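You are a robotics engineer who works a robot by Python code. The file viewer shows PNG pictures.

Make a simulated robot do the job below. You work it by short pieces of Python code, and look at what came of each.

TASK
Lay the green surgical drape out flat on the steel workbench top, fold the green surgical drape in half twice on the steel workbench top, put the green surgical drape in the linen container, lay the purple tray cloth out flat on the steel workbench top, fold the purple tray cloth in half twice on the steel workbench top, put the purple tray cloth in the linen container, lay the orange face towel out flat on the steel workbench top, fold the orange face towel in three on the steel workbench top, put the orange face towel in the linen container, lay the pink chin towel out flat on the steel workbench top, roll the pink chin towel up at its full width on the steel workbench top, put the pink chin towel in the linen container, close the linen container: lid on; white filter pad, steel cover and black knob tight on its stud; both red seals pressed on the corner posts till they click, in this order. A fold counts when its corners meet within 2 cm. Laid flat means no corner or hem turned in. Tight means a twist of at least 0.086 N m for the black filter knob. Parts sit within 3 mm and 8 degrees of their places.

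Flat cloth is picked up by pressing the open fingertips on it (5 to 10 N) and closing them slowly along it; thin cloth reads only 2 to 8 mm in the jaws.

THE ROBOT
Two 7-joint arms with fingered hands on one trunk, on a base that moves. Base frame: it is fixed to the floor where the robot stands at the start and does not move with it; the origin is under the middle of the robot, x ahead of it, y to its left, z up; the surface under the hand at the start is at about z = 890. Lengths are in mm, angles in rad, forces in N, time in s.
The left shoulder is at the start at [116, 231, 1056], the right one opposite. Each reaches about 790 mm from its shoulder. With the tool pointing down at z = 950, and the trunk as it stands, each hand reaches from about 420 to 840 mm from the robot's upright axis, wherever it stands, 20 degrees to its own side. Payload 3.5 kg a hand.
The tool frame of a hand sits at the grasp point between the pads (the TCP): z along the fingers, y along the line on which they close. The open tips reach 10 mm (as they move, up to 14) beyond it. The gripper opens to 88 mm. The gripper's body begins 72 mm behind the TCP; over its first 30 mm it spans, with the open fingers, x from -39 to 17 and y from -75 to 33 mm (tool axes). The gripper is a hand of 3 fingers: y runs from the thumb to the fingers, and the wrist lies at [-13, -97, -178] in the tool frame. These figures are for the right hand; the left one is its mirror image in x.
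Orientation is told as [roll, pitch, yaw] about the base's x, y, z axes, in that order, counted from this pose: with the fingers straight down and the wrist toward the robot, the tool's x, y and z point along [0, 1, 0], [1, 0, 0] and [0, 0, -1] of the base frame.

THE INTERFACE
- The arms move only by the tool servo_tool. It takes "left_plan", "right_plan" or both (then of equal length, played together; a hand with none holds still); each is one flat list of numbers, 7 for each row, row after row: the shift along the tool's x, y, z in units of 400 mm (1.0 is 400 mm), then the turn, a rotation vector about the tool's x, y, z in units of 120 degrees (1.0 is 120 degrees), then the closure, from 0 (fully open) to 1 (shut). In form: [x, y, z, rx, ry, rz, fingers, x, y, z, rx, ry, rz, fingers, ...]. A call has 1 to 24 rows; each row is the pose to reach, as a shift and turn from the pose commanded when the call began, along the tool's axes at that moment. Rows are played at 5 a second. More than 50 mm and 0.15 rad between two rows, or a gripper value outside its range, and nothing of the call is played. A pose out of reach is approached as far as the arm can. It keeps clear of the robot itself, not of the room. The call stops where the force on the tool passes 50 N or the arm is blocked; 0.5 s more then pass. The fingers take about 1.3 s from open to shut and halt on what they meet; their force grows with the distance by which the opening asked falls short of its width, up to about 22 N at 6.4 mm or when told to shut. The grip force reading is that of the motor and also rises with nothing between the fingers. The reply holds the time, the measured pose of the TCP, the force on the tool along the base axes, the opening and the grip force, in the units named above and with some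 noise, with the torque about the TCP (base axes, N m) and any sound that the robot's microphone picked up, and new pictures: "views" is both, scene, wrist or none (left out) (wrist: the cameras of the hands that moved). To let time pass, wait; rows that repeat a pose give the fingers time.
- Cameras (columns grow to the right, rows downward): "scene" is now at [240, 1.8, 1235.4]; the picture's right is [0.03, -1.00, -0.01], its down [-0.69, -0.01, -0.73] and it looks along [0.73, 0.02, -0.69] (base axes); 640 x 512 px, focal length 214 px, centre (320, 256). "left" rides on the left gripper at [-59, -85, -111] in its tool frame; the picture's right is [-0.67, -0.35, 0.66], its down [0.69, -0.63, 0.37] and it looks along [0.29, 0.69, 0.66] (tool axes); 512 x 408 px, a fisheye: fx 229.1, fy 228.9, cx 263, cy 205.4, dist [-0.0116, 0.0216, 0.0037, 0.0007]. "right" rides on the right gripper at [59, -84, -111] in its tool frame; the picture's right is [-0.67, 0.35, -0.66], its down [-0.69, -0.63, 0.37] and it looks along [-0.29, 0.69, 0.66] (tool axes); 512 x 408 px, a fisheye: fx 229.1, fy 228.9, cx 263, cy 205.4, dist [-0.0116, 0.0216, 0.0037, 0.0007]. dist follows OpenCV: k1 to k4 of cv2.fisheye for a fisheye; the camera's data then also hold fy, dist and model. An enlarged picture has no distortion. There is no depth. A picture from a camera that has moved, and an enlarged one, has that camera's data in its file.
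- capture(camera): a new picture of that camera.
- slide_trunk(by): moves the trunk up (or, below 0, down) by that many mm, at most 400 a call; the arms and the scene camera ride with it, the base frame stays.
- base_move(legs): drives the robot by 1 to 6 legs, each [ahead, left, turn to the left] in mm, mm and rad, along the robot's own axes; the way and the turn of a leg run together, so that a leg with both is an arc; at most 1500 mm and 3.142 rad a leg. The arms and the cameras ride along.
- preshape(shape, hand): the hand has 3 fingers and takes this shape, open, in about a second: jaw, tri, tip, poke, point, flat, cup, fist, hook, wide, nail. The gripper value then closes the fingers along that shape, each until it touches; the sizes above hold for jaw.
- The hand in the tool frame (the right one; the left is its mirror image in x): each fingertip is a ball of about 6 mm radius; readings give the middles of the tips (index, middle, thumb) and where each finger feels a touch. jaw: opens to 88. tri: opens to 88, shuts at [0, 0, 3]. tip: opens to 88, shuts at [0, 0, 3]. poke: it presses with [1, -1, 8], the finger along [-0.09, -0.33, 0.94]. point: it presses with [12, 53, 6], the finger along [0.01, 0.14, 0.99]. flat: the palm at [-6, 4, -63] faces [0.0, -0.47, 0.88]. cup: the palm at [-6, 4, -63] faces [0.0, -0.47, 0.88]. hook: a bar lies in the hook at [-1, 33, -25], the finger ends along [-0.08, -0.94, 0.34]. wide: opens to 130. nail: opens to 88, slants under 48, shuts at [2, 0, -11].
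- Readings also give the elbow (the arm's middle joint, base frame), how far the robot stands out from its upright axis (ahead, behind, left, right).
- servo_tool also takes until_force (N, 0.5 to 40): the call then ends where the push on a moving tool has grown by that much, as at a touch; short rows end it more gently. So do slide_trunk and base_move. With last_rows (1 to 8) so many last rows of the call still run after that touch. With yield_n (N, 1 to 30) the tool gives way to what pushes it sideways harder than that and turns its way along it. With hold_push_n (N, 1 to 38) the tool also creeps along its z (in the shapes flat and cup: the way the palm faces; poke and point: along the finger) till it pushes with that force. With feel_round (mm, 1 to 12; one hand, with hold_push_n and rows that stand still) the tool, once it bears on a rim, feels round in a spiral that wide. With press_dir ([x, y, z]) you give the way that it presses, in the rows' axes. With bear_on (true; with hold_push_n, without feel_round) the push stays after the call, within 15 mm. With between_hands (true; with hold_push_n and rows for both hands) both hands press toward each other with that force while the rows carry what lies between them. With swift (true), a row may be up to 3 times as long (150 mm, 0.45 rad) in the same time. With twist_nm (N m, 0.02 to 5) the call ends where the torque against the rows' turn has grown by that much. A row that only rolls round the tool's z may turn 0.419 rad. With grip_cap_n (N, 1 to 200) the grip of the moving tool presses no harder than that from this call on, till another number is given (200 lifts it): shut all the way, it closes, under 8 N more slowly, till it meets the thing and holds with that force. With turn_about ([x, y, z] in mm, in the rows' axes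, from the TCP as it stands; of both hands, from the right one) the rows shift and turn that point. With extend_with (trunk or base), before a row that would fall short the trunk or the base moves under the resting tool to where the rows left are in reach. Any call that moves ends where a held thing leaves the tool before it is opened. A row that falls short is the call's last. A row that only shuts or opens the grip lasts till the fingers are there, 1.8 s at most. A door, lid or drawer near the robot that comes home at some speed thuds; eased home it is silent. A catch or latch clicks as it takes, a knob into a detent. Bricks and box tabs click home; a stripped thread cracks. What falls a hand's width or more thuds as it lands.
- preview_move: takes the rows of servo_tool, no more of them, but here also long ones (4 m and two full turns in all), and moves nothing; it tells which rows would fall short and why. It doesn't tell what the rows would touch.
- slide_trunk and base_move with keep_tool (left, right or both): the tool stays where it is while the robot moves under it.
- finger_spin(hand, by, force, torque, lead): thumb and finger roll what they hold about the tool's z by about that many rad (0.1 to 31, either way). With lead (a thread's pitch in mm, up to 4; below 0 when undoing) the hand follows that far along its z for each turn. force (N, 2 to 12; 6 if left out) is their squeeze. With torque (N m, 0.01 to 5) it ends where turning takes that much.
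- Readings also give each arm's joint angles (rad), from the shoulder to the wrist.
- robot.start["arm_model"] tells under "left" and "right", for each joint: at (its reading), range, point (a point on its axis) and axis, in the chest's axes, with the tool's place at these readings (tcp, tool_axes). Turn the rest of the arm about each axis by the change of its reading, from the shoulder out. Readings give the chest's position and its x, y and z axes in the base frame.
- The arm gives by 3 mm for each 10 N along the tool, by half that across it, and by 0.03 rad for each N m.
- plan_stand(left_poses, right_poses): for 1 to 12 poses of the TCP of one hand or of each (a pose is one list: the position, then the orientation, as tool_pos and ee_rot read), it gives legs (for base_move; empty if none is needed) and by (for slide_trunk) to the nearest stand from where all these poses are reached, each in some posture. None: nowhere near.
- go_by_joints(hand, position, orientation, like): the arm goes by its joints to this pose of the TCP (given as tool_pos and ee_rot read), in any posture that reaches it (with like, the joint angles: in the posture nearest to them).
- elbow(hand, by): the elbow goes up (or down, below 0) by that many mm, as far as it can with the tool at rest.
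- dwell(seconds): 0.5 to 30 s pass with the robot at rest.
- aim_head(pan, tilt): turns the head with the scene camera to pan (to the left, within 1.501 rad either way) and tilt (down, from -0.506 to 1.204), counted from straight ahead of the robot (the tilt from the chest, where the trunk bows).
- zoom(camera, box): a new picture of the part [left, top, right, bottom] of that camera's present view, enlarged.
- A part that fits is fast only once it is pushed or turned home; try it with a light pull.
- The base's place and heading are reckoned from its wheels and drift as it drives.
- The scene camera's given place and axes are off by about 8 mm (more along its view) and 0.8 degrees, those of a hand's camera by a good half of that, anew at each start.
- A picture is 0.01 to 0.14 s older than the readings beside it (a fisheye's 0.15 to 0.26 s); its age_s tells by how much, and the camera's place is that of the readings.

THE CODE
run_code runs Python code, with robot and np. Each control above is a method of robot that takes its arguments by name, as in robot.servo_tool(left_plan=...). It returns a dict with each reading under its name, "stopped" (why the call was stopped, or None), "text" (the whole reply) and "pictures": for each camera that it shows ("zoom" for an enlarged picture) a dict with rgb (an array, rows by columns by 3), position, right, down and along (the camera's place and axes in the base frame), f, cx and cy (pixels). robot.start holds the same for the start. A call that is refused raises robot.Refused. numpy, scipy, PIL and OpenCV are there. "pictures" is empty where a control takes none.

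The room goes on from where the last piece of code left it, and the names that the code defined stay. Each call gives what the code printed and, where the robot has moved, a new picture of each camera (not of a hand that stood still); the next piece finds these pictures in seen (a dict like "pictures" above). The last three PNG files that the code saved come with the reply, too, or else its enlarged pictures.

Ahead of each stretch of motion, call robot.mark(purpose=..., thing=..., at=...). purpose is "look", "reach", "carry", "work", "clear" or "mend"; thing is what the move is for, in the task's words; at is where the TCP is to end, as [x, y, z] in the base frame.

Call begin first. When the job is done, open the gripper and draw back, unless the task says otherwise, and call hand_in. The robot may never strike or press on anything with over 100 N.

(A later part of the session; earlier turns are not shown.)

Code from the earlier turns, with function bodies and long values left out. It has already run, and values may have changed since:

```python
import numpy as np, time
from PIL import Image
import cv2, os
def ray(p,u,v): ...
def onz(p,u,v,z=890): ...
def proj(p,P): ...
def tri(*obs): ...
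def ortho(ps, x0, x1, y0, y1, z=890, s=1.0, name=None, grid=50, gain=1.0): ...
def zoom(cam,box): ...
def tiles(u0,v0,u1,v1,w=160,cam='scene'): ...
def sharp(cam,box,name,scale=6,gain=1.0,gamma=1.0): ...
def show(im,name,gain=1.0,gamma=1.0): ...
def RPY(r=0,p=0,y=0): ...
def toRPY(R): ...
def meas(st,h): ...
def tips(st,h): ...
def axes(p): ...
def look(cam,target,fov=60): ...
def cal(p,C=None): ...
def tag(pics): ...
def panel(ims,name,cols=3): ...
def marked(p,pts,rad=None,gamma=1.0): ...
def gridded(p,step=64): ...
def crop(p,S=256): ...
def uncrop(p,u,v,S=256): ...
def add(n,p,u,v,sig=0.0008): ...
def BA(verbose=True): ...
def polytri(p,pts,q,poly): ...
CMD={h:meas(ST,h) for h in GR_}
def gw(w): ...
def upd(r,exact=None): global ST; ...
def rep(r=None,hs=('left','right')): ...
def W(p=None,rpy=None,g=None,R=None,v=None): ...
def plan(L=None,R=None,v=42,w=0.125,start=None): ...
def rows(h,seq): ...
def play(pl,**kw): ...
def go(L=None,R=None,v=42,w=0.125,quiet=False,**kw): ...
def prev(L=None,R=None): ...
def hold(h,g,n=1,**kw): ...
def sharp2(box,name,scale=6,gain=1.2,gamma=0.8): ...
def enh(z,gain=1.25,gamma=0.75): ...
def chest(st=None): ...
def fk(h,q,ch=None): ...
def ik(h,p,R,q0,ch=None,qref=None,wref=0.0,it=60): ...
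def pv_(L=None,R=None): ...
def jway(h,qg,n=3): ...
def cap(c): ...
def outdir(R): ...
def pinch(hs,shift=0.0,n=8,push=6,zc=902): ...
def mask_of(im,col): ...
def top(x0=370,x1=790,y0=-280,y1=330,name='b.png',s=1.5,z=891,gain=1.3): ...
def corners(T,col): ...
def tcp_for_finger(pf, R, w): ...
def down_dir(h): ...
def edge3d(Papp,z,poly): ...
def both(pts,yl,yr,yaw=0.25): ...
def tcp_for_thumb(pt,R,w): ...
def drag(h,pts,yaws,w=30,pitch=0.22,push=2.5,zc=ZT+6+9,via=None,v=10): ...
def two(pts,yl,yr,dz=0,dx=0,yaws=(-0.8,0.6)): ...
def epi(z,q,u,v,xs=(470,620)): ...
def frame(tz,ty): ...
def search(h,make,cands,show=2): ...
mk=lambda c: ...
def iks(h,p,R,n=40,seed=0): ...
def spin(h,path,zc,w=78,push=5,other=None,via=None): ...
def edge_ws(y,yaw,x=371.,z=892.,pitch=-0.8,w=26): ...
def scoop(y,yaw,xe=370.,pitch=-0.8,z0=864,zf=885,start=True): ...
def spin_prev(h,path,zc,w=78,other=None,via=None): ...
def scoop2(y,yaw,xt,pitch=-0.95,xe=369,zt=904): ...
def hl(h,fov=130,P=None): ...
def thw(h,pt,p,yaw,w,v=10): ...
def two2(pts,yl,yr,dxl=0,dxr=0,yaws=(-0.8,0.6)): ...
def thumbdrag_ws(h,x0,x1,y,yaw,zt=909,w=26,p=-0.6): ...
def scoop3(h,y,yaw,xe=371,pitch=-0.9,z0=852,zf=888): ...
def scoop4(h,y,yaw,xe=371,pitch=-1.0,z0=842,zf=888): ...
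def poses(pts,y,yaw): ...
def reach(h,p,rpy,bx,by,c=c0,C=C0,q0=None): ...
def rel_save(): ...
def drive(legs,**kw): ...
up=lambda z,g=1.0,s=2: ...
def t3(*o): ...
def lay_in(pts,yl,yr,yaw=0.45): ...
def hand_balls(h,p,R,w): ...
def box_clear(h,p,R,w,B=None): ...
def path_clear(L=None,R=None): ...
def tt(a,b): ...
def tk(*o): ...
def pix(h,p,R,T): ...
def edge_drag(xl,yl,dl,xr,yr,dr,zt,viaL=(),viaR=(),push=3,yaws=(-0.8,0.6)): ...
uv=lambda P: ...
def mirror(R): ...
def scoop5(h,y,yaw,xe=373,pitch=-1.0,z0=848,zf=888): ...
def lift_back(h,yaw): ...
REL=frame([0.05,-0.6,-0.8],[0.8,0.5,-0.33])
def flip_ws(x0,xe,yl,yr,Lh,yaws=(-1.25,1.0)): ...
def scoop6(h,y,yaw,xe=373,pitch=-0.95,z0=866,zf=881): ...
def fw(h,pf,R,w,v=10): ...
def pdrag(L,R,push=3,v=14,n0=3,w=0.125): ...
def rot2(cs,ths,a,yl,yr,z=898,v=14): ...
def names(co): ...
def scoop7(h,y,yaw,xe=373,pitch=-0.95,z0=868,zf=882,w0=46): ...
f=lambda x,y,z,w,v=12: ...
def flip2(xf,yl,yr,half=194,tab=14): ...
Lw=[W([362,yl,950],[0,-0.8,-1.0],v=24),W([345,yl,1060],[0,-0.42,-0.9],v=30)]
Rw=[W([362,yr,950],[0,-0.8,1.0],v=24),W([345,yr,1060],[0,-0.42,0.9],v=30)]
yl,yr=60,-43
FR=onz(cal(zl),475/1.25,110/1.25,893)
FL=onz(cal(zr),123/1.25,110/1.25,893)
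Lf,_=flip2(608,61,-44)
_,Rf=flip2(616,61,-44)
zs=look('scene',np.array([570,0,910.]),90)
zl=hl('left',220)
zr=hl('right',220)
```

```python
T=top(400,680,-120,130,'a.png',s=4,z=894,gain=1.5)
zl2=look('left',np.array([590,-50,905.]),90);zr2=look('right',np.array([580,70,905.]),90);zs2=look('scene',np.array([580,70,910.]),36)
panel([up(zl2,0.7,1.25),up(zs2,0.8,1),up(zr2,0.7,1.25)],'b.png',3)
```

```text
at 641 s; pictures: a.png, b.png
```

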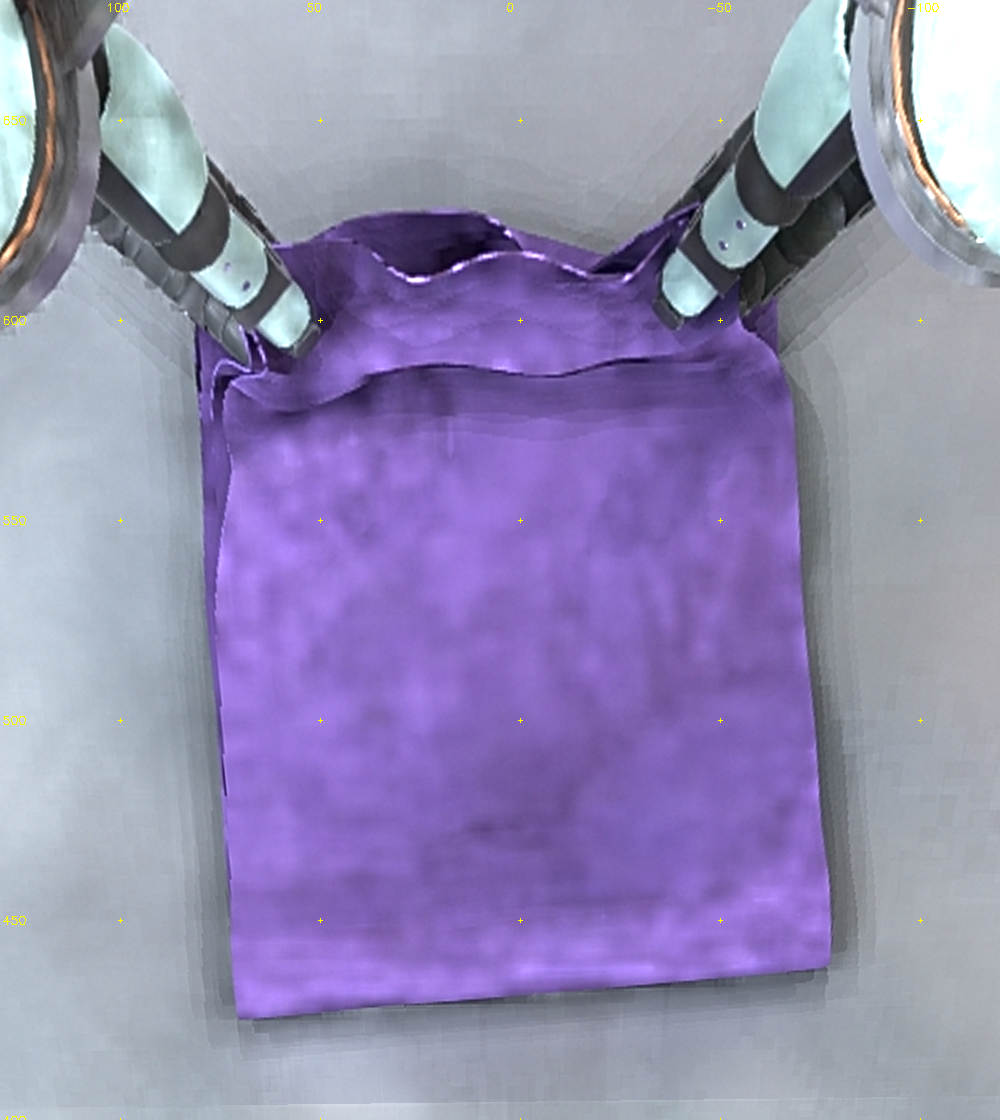

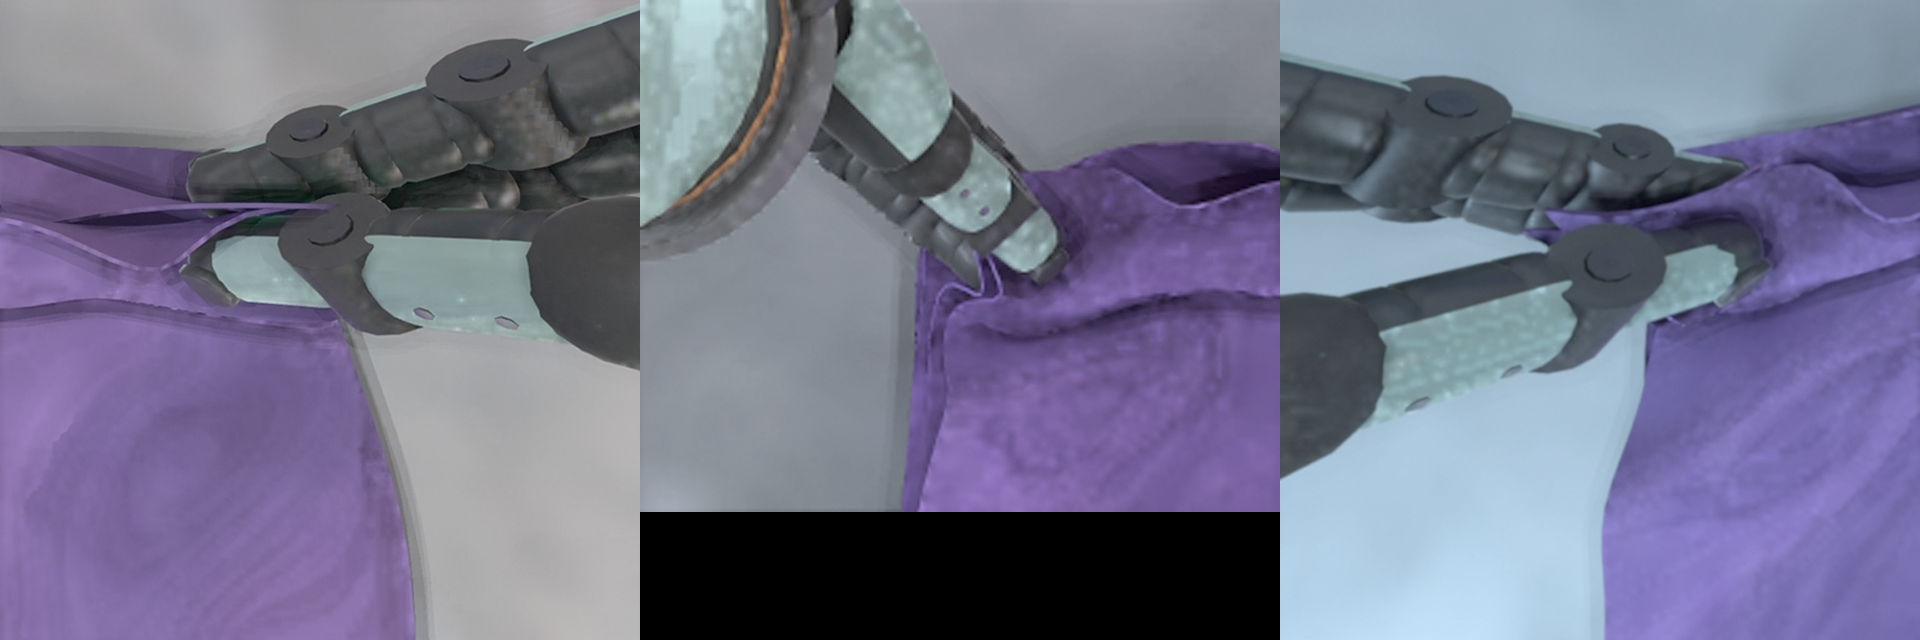

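```python
oE=RPY(-0.55,0.42,0.6);oM=RPY(-0.45,0.25,0.2);oB=RPY(-0.35,0.15,0.0)
pts=[((530,974),oM),((465,1028),oB),((424,1046),oB),((470,1024),oB),((522,977),oM),((562,937),REL),((586,919),oE)]
Lw=[W([x,58+(x-420)*0.02,z],R=o) for (x,z),o in pts]
Rw=[W([x+11,-46+(x-420)*0.02,z],R=mirror(o)) for (x,z),o in pts]
ok=pv_(Lw,Rw);print(ok)
robot.mark(purpose='mend',thing='purple tray cloth',at=[586,61,919])
if ok[0]:
    go(Lw[:3],Rw[:3],v=32,quiet=True)
    r=go(Lw[3:],Rw[3:],v=26)
    T=top(380,680,-120,130,'a.png',s=3.5,z=894,gain=1.5)
    zl=hl('left',220);zr=hl('right',220)
    panel([up(zl,0.7,1.5),up(zr,0.7,1.5)],'b.png',2)
```

```text
(True, 15, 'every row is in reach')
left joints allow a turn about the tool's z of: [1.047, -1.047] | right joints allow a turn about the tool's z of: [0.873, -0.873] | stops so far: 1
left [585.6, 63.4, 918.5] [-0.554, 0.419, 0.6] F [0.5, -0.2, -0.1] w 0.0 gf 12.9 elb [256.0, 278.0, 1052.0] q [0.77, 0.28, -0.48, 1.3, 0.92, -1.52, 1.94] 
right [597.2, -42.4, 916.7] [0.553, 0.42, -0.599] F [0.2, -0.2, 0.6] w 0.0 gf 12.7 elb [289.0, -293.0, 1092.0] q [0.93, 0.38, -0.78, 1.21, 1.06, -1.35, 2.05]
at 646 s; pictures: scene, right, left, a.png, b.png
```

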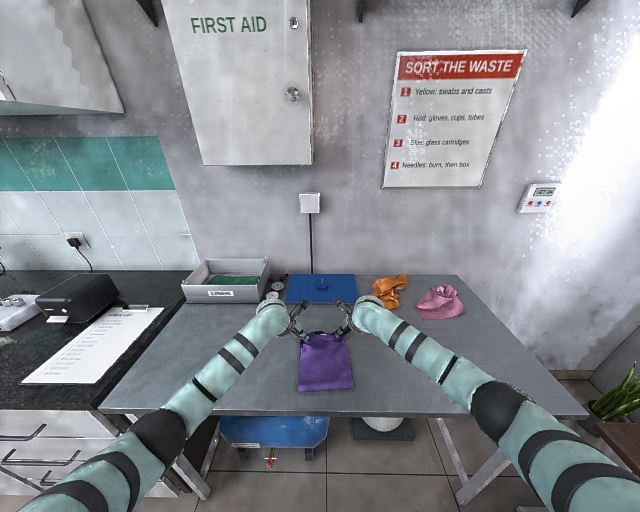

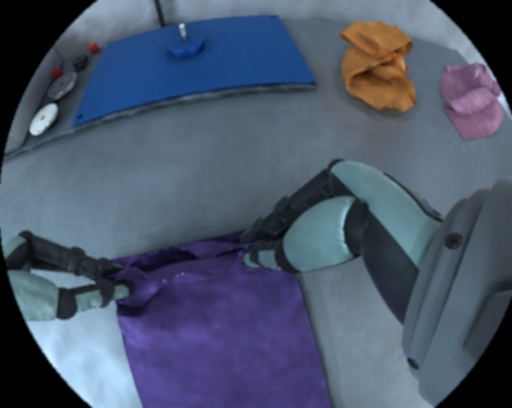

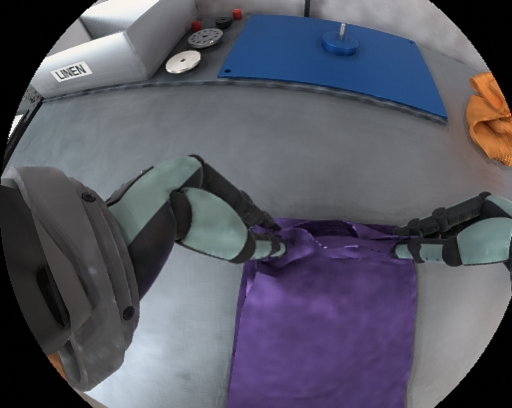

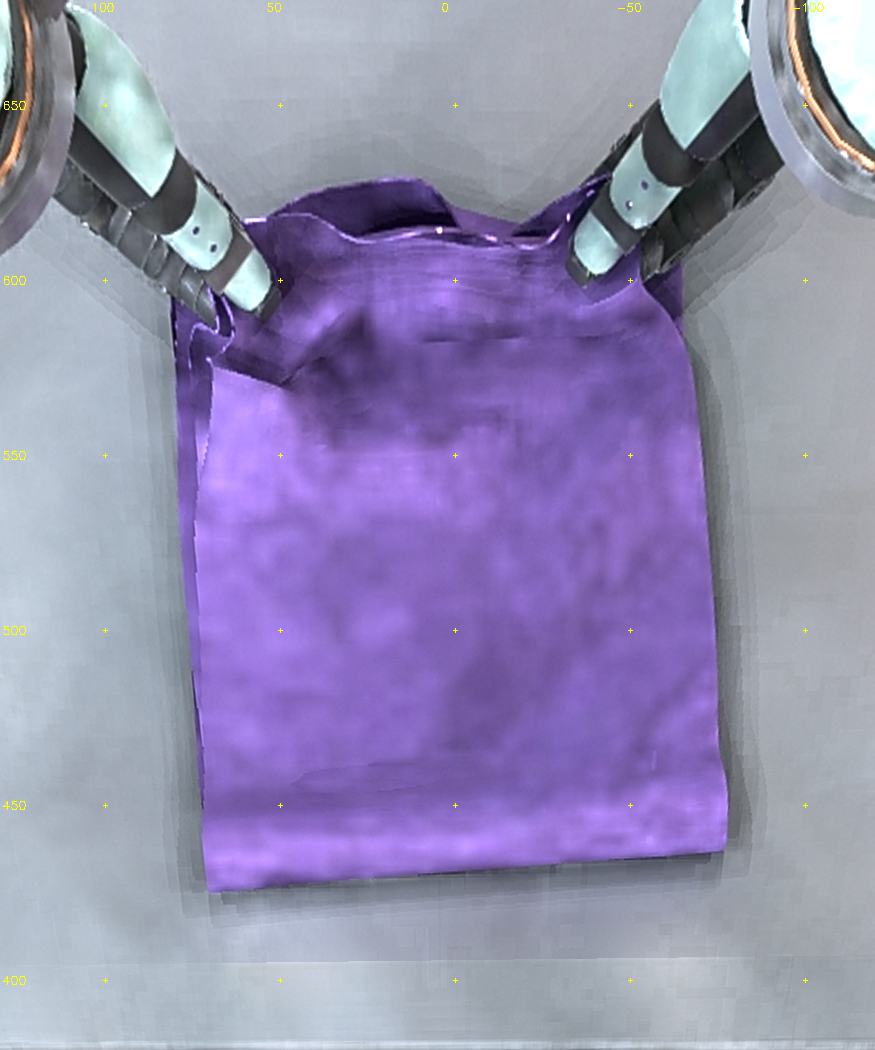

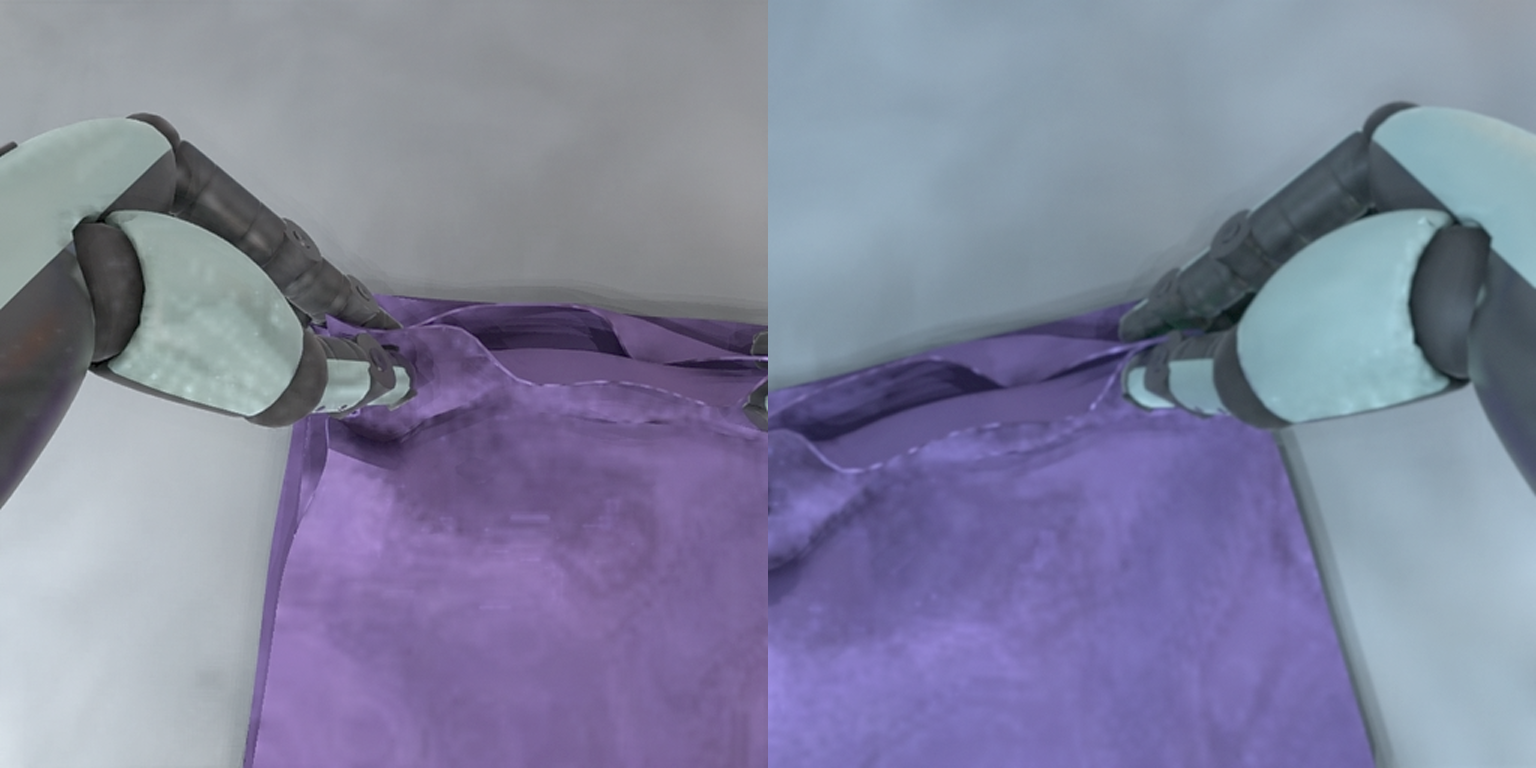

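```python
print([onz(cal(zl),u/1.5,v/1.5,893).round(1) for u,v in[(372,295),(500,303),(700,318)]])
print([onz(cal(zr),(u-768)/1.5,v/1.5,893).round(1) for u,v in[(1138,302),(1000,333),(800,380)]])
l=cap('left');r_=cap('right')
a1=look('left',np.array([470,-60,900.]),200);a2=look('right',np.array([470,70,900.]),200)
a3=look('scene',np.array([440,68,900.]),30);a4=look('scene',np.array([450,-75,900.]),30)
panel([up(a3,0.7,1.2),up(a4,0.7,1.2),up(a1,0.7,1.2),up(a2,0.7,1.2)],'a.png',2)
```

```text
[array([607.4,  65.5, 893. ]), array([611.4,  27.7, 893. ]), array([616.5, -29.2, 893. ])]
[array([613.7, -38.8, 893. ]), array([611.4,  -0. , 893. ]), array([607.8,  52.5, 893. ])]
at 646 s; pictures: a.png
```

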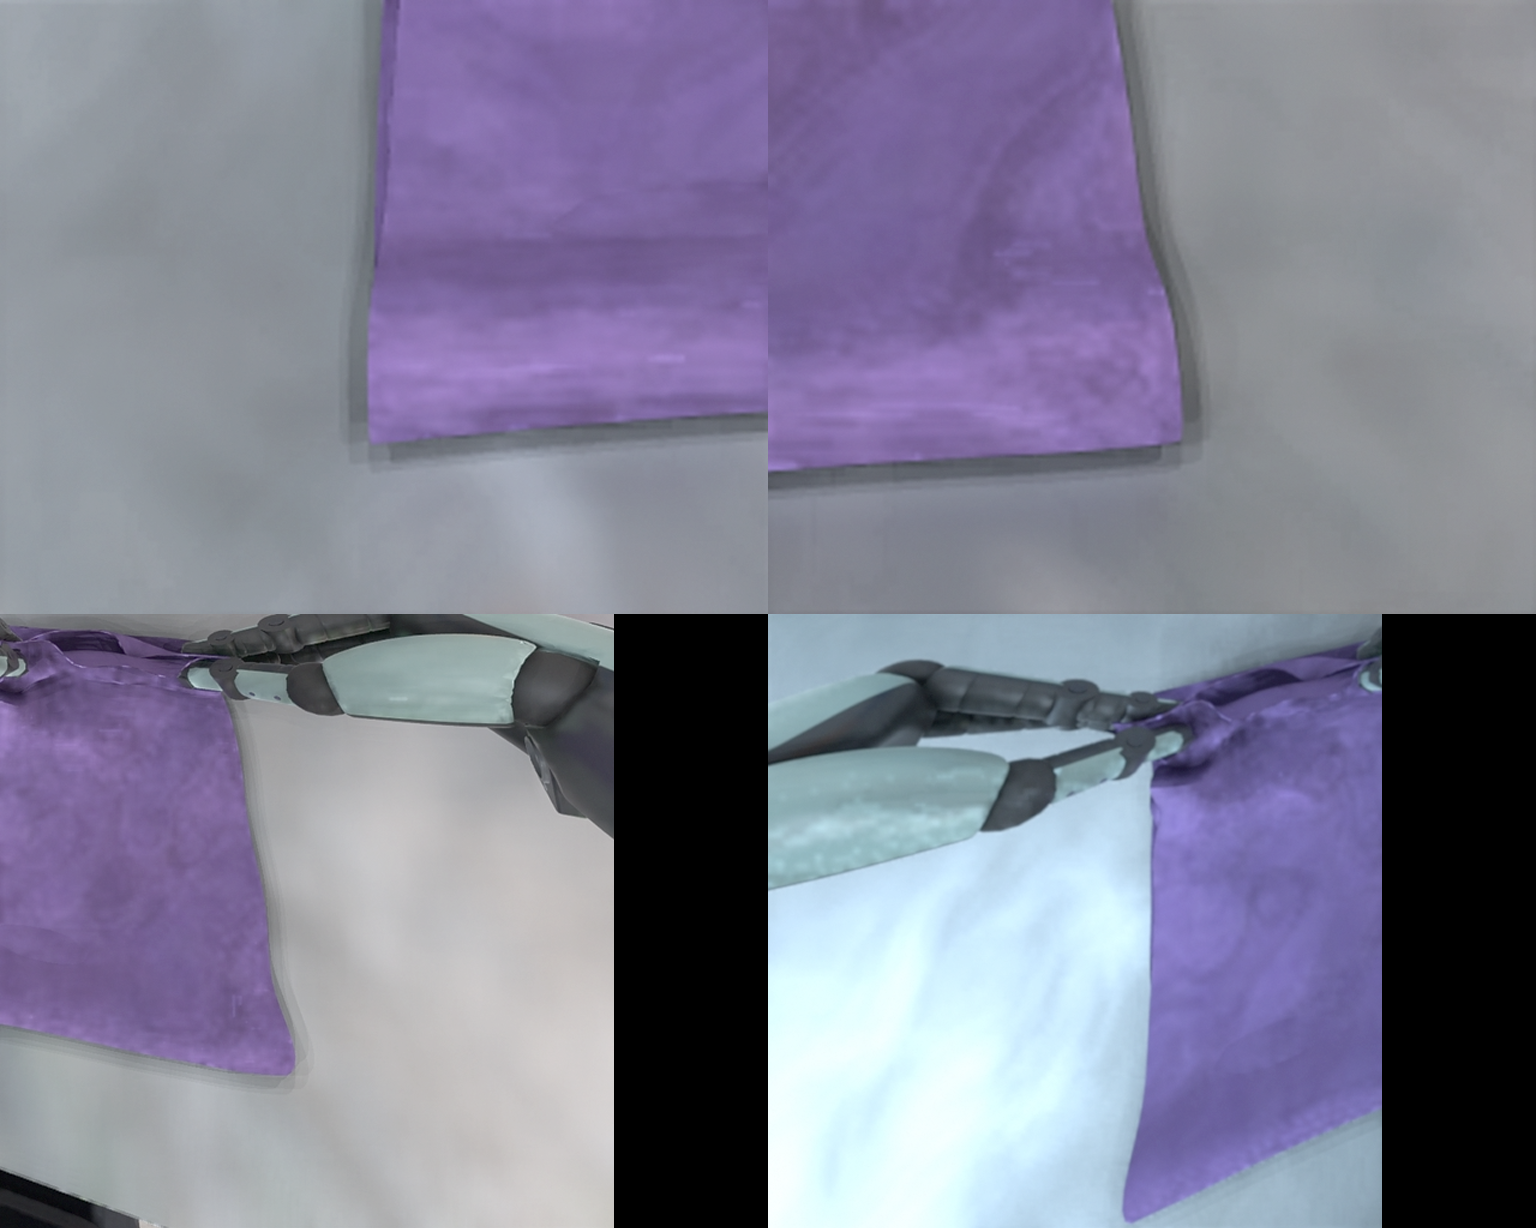

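```python
pl_,pr_=CMD['left'][0],CMD['right'][0]
Lw=[W(pl_+[2,0,-3],g=gw(8),v=8),W(pl_+[4,3,-2],g=gw(22),v=8),W(pl_+[10,26,8],v=12),W(pl_+[4,50,40],v=22)]
Rw=[W(pr_+[2,0,-3],g=gw(8),v=8),W(pr_+[4,-3,-2],g=gw(22),v=8),W(pr_+[10,-26,8],v=12),W(pr_+[4,-50,40],v=22)]
ok=pv_(Lw,Rw);print(ok)
robot.mark(purpose='clear',thing='purple tray cloth',at=Lw[-1]['p'].round().tolist())
if ok[0]:
    r=go(Lw,Rw)
    T=top(380,680,-120,130,'a.png',s=3.5,z=896,gain=1.5)
    zl=look('left',np.array([600,10,900.]),200);zr=look('right',np.array([600,10,900.]),200)
    panel([up(zl,0.7,1.8),up(zr,0.7,1.8)],'b.png',2)
```

```text
(True, 7, 'every row is in reach')
left joints allow a turn about the tool's z of: [2.094, -1.222] | right joints allow a turn about the tool's z of: [1.047, -0.873] | stops so far: 1
left [588.6, 112.6, 957.8] [-0.553, 0.417, 0.599] F [1.0, -0.3, -0.3] w 23.4 gf 0.1 elb [254.0, 310.0, 1062.0] q [0.76, 0.38, -0.4, 1.4, 1.06, -1.64, 1.92] 
right [602.5, -93.0, 958.3] [0.55, 0.418, -0.598] F [-1.1, -0.3, 0.0] w 23.2 gf 0.1 elb [283.0, -330.0, 1106.0] q [0.92, 0.52, -0.7, 1.32, 1.18, -1.44, 2.03]
at 648 s; pictures: scene, right, left, a.png, b.png
```

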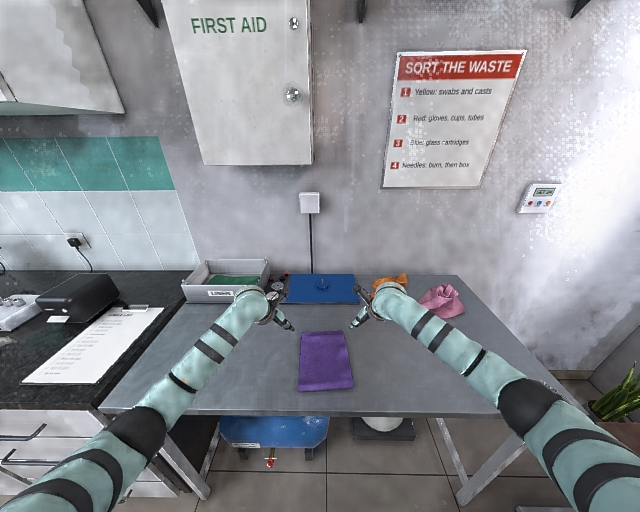

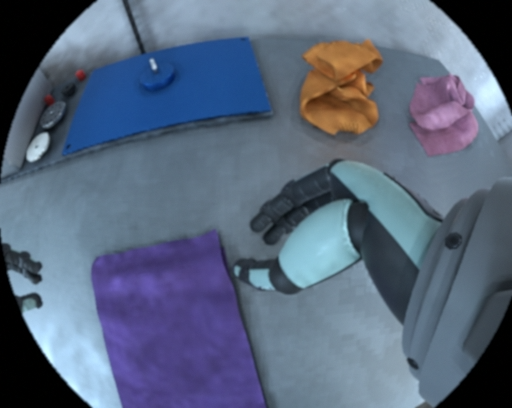

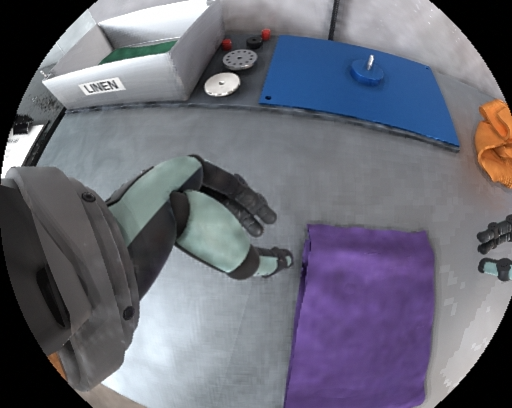

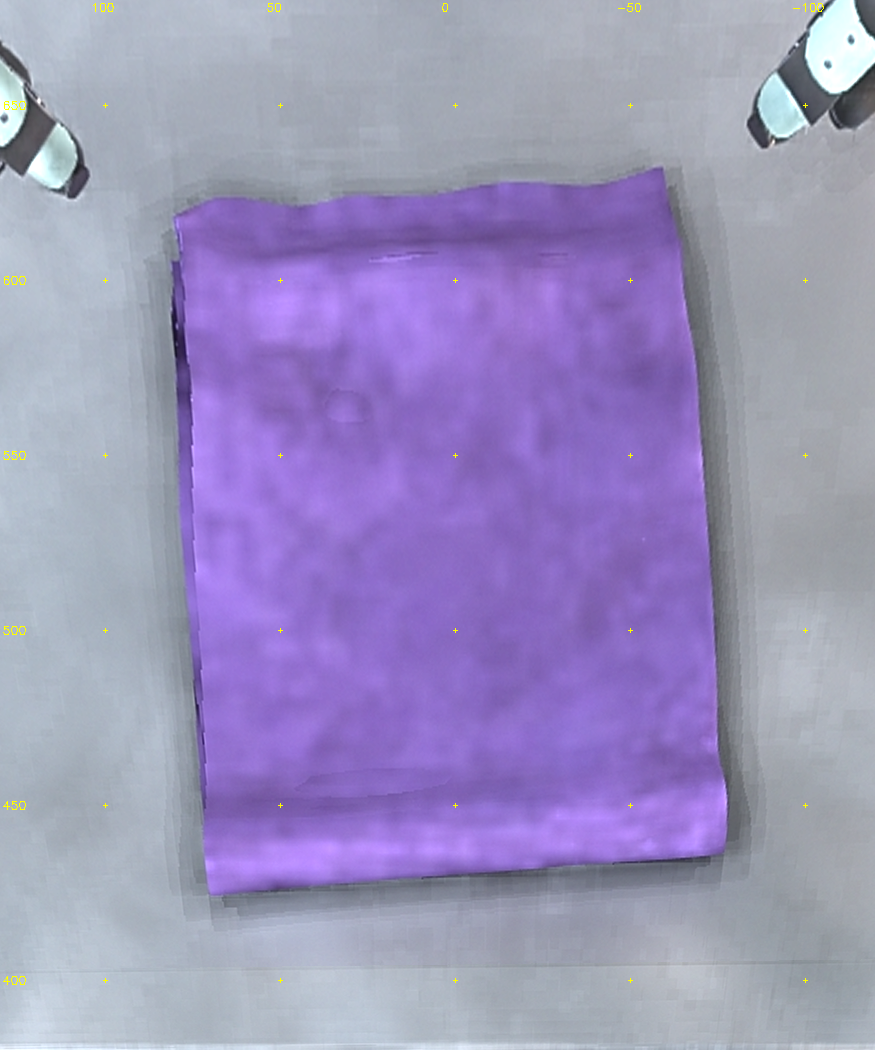

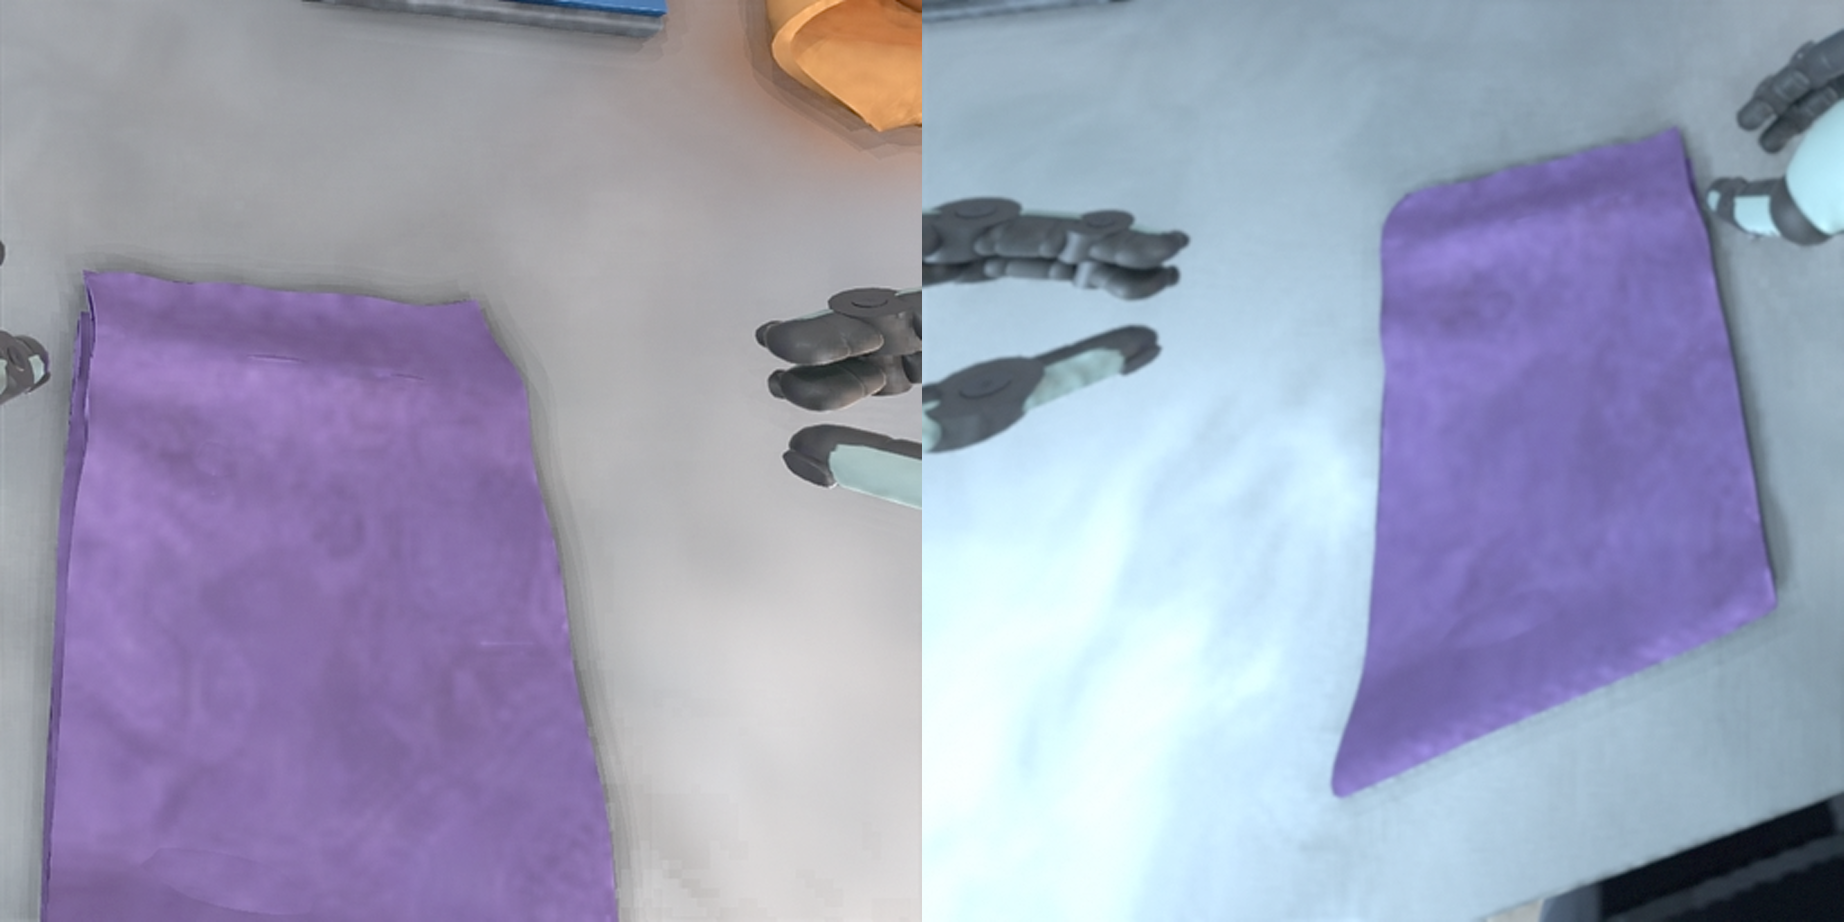

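```python
a1=look('left',np.array([610,80,897.]),50);a2=look('scene',np.array([610,80,897.]),24);a3=look('right',np.array([610,80,897.]),40)
b1=look('left',np.array([622,-60,897.]),45);b2=look('scene',np.array([622,-60,897.]),24);b3=look('right',np.array([622,-60,897.]),55)
panel([up(x,0.65,1) for x in(a1,a2,a3,b1,b2,b3)],'a.png',3)
```

```text
at 648 s; pictures: a.png
```

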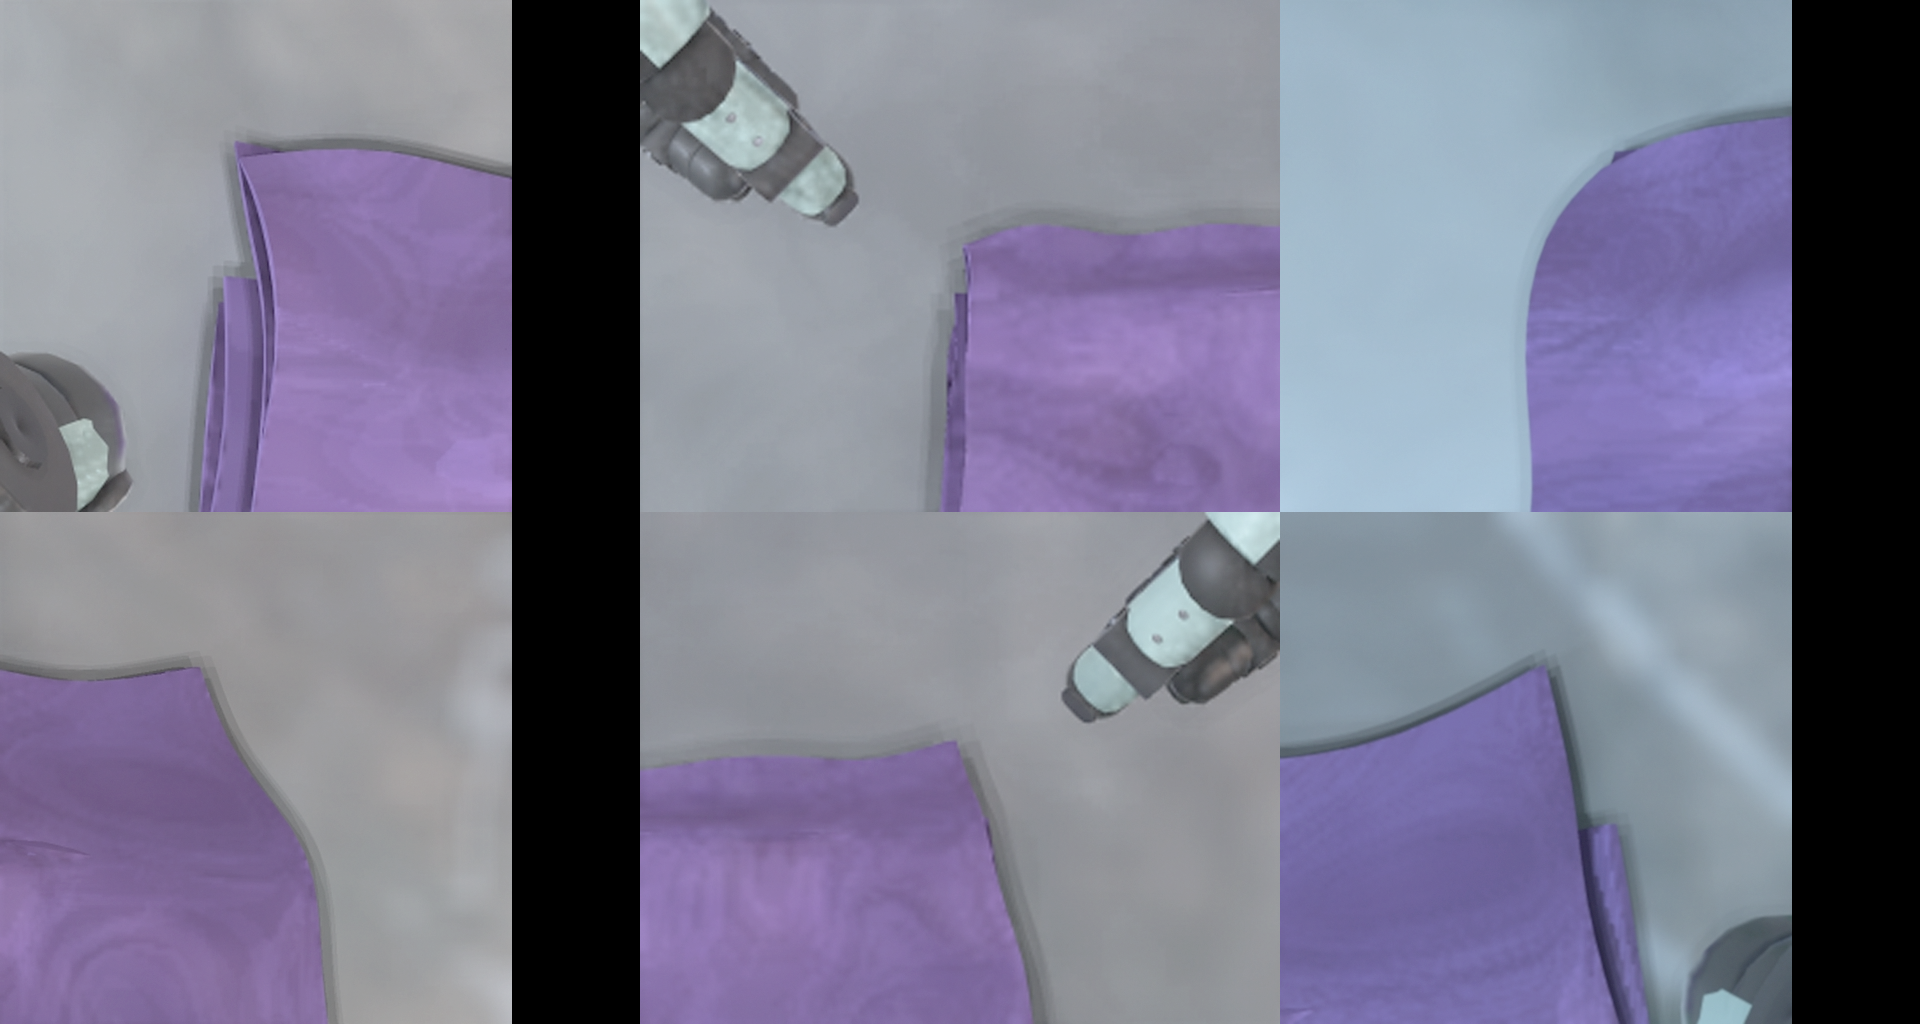

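```python
print('top corner',tri((cal(a1),236,142),(cal(a2),963-640,246),(cal(a3),1616-1280,152)))
print('2nd layer corner',tri((cal(a1),224,277),(cal(a2),956-640,293)), onz(cal(a1),224,277,895),onz(cal(a1),218,303,891),onz(cal(a1),236,142,891),onz(cal(a1),241,157,893))
print('top right',tri((cal(b1),200,668-512),(cal(b2),957-640,741-512),(cal(b3),1546-1280,665-512)))
print('bottom right',tri((cal(b2),989-640,822-512),(cal(b3),1614-1280,826-512)),onz(cal(b3),1614-1280,826-512,893),onz(cal(b3),1546-1280,665-512,893))
```

```text
top corner (array([624.2,  82. , 888.3]), [1.1, 0.5, 1.2])
2nd layer corner (array([607.6,  81.9, 893.2]), [0.7, 0.7]) [606.9  82.7 895. ] [604.7  82.6 891. ] [624.4  82.8 891. ] [622.   82.2 893. ]
top right (array([635.8, -60. , 891.9]), [1.1, 0.1, 1.2])
bottom right (array([615.3, -65.4, 890.6]), [0.0, 0.0]) [614.9 -65.5 893. ] [634.3 -60.3 893. ]
at 648 s; pictures: none, as the robot has not moved
```

```python
from scipy.optimize import minimize
def strip_sim(path,Lp,c,th0=None,ds=4.0,mu_t=1.0,x0=0.0,step=6.0,keep=False):
    """2D heavy elastica. free end at (x0,0); held end follows path [(x,h,angle)]; units: weight/length=1"""
    N=int(round(Lp/ds));ds=Lp/N;B=c**3
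    th=np.zeros(N) if th0 is None else th0.copy();xs=x0
    def pos(th,xs): return xs+np.r_[0,np.cumsum(ds*np.cos(th))],np.r_[0,np.cumsum(ds*np.sin(th))]
    X,Z=pos(th,xs);kc=40.;kh=60.;Nf=np.where(Z<0.5,ds,0.);out=[]
    P=np.array(path,float);d=np.r_[0,np.cumsum(np.hypot(*np.diff(P[:,:2],axis=0).T)+30*abs(np.diff(P[:,2]))+1e-6)]
    for t in np.linspace(0,d[-1],int(d[-1]/step)+2):
        hx,hz,ha=[np.interp(t,d,P[:,i]) for i in range(3)];Xp=X.copy();thp=th.copy()
        def E(v):
            th=v[:-1];X,Z=pos(th,v[-1]*50);dth=np.diff(th);pen=np.minimum(Z,0);dx=X-Xp;sq=np.sqrt(dx*dx+0.02)
            e=0.5*B/ds*(dth@dth)+ds*Z.sum()+0.5*kc*(pen@pen)+0.5*kh*((X[-1]-hx)**2+(Z[-1]-hz)**2)+B/ds*(th[-1]-ha)**2+mu_t*(Nf@sq)
            gx=mu_t*Nf*dx/sq;gz=ds+kc*pen;gx[-1]+=kh*(X[-1]-hx);gz[-1]+=kh*(Z[-1]-hz)
            cx=np.cumsum(gx[::-1])[::-1];cz=np.cumsum(gz[::-1])[::-1]
            g=ds*(-np.sin(th)*cx[1:]+np.cos(th)*cz[1:]);g[1:]+=B/ds*dth;g[:-1]-=B/ds*dth;g[-1]+=2*B/ds*(th[-1]-ha)
            return e,np.r_[g,cx[0]*50]
        s=minimize(E,np.r_[th,xs/50],jac=True,method='L-BFGS-B',options=dict(maxiter=400,maxcor=30))
        th=s.x[:-1];xs=s.x[-1]*50;X,Z=pos(th,xs);Nf=-kc*np.minimum(Z,0);out.append((X,Z))
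    return th,out
def draw(out,name,every=4,s=3):
    im=np.full((700,1500,3),255,np.uint8)
    for X,Z in out[::every]+[out[-1]]: cv2.polylines(im,[np.stack([100+X*s,650-Z*s],1).astype(np.int32)],False,(0,0,200),1)
    X,Z=out[-1];cv2.polylines(im,[np.stack([100+X*s,650-Z*s],1).astype(np.int32)],False,(200,0,0),2)
    Image.fromarray(im).save(name)
import time;t0=time.time()
res={}
for c in(12,18):
  for xa,ha in((205,172),(215,160),(200,160),(190,170)):
    p=[(379,0,0),(300,95,1.2),(215,180,1.9),(xa,ha,2.0),(xa-45,ha-22,2.1),(xa-110,ha-80,2.2),(50,45,2.3),(20,20,2.4)]
    th,out=strip_sim(p,379,c,step=8);X,Z=out[-1]
    print(c,xa,ha,'start',X[0].round(1),'spine',X.max().round(1),'loop h',Z[:70].max().round(1),round(time.time()-t0))
draw(out,'a.png')
```

```text
12 205 172 start -0.1 spine 193.9 loop h 10.1 3
12 215 160 start -0.1 spine 194.0 loop h 10.1 6
12 200 160 start -0.1 spine 194.0 loop h 10.1 9
12 190 170 start -0.1 spine 191.4 loop h 10.3 12
18 205 172 start -0.4 spine 191.6 loop h 15.7 14
18 215 160 start -0.4 spine 191.6 loop h 15.7 16
18 200 160 start -0.4 spine 191.6 loop h 15.7 17
18 190 170 start -0.4 spine 188.8 loop h 15.6 19
at 648 s; pictures: a.png
```

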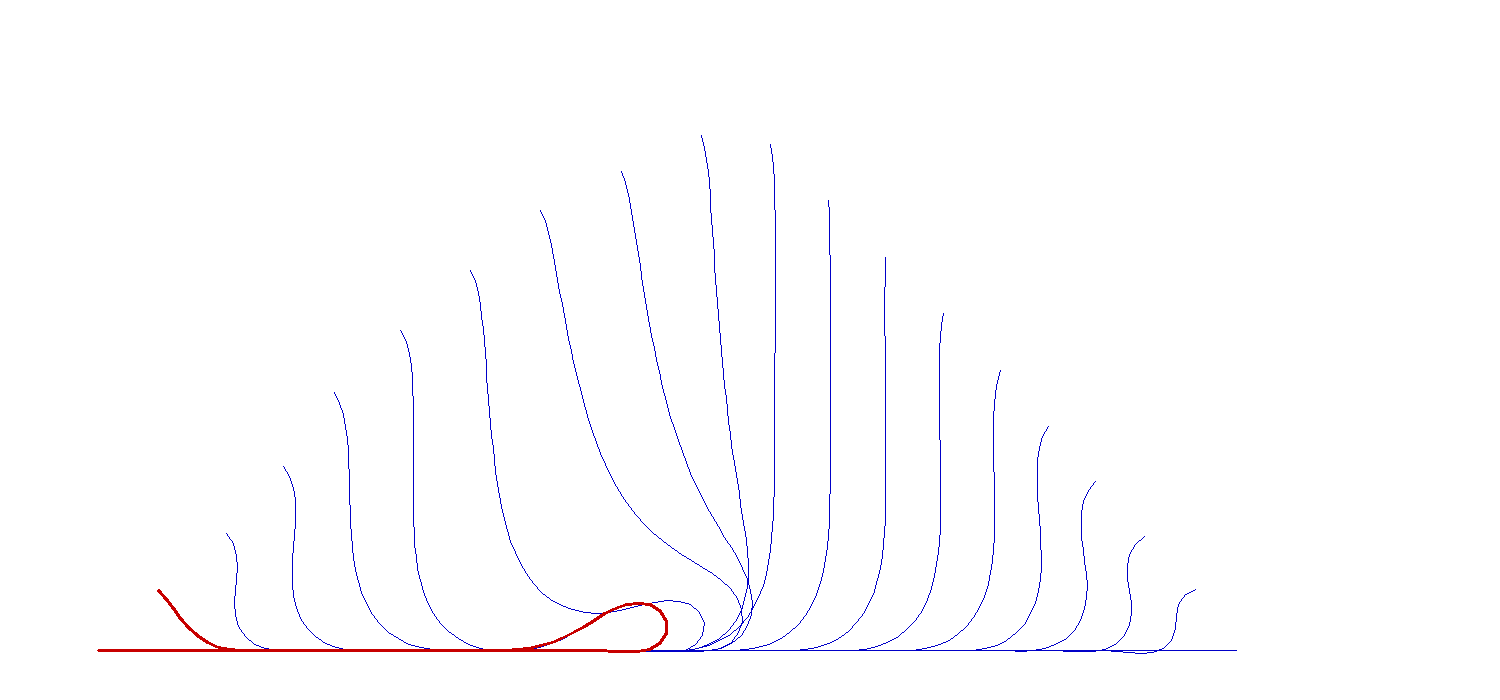

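```python
path=[(527,3,-0.95),(522,3,-0.1),(512,3,0.8),(492,2,1.6),(472,0,2.14)]
via=[W([570,-50,965],[0.25,0.2,-0.8],g=gw(60))]
Lw=[W([500,190,985],[-0.2,-0.15,-0.3],g=gw(30)),W([400,190,975],[0,-0.65,-0.9],g=gw(36)),W([345,150,945],[0,-0.82,-1.0],g=gw(40))]
print(pv_(Lw,None))
robot.mark(purpose='mend',thing='purple tray cloth',at=[472,0,905])
r=spin('right',path,906,78,5,other=Lw,via=via)
rep(None,['left'])
T=top(330,620,-150,150,'a.png',s=3.5,z=895,gain=1.5)
```

```text
(True, 18, 'every row is in reach')
right joints allow a turn about the tool's z of: [3.316, -0.524] | stops so far: 1
right [472.5, -1.3, 901.9] [-0.007, -0.007, 2.137] F [0.6, -0.6, 5.3] w 76.5 gf 0.1 elb [319.0, -260.0, 1144.0] q [1.17, 0.36, -1.16, 0.96, 2.31, -1.52, -1.07] 
left [342.7, 151.5, 943.5] [0.004, -0.819, -1.0] F [0.3, -0.8, 0.7] w 39.2 gf 0.0 elb [-20.0, 426.0, 1014.0] q [-0.2, 0.69, -0.25, 2.06, 2.11, -0.68, -1.21]
at 662 s; pictures: scene, right, left, a.png
```

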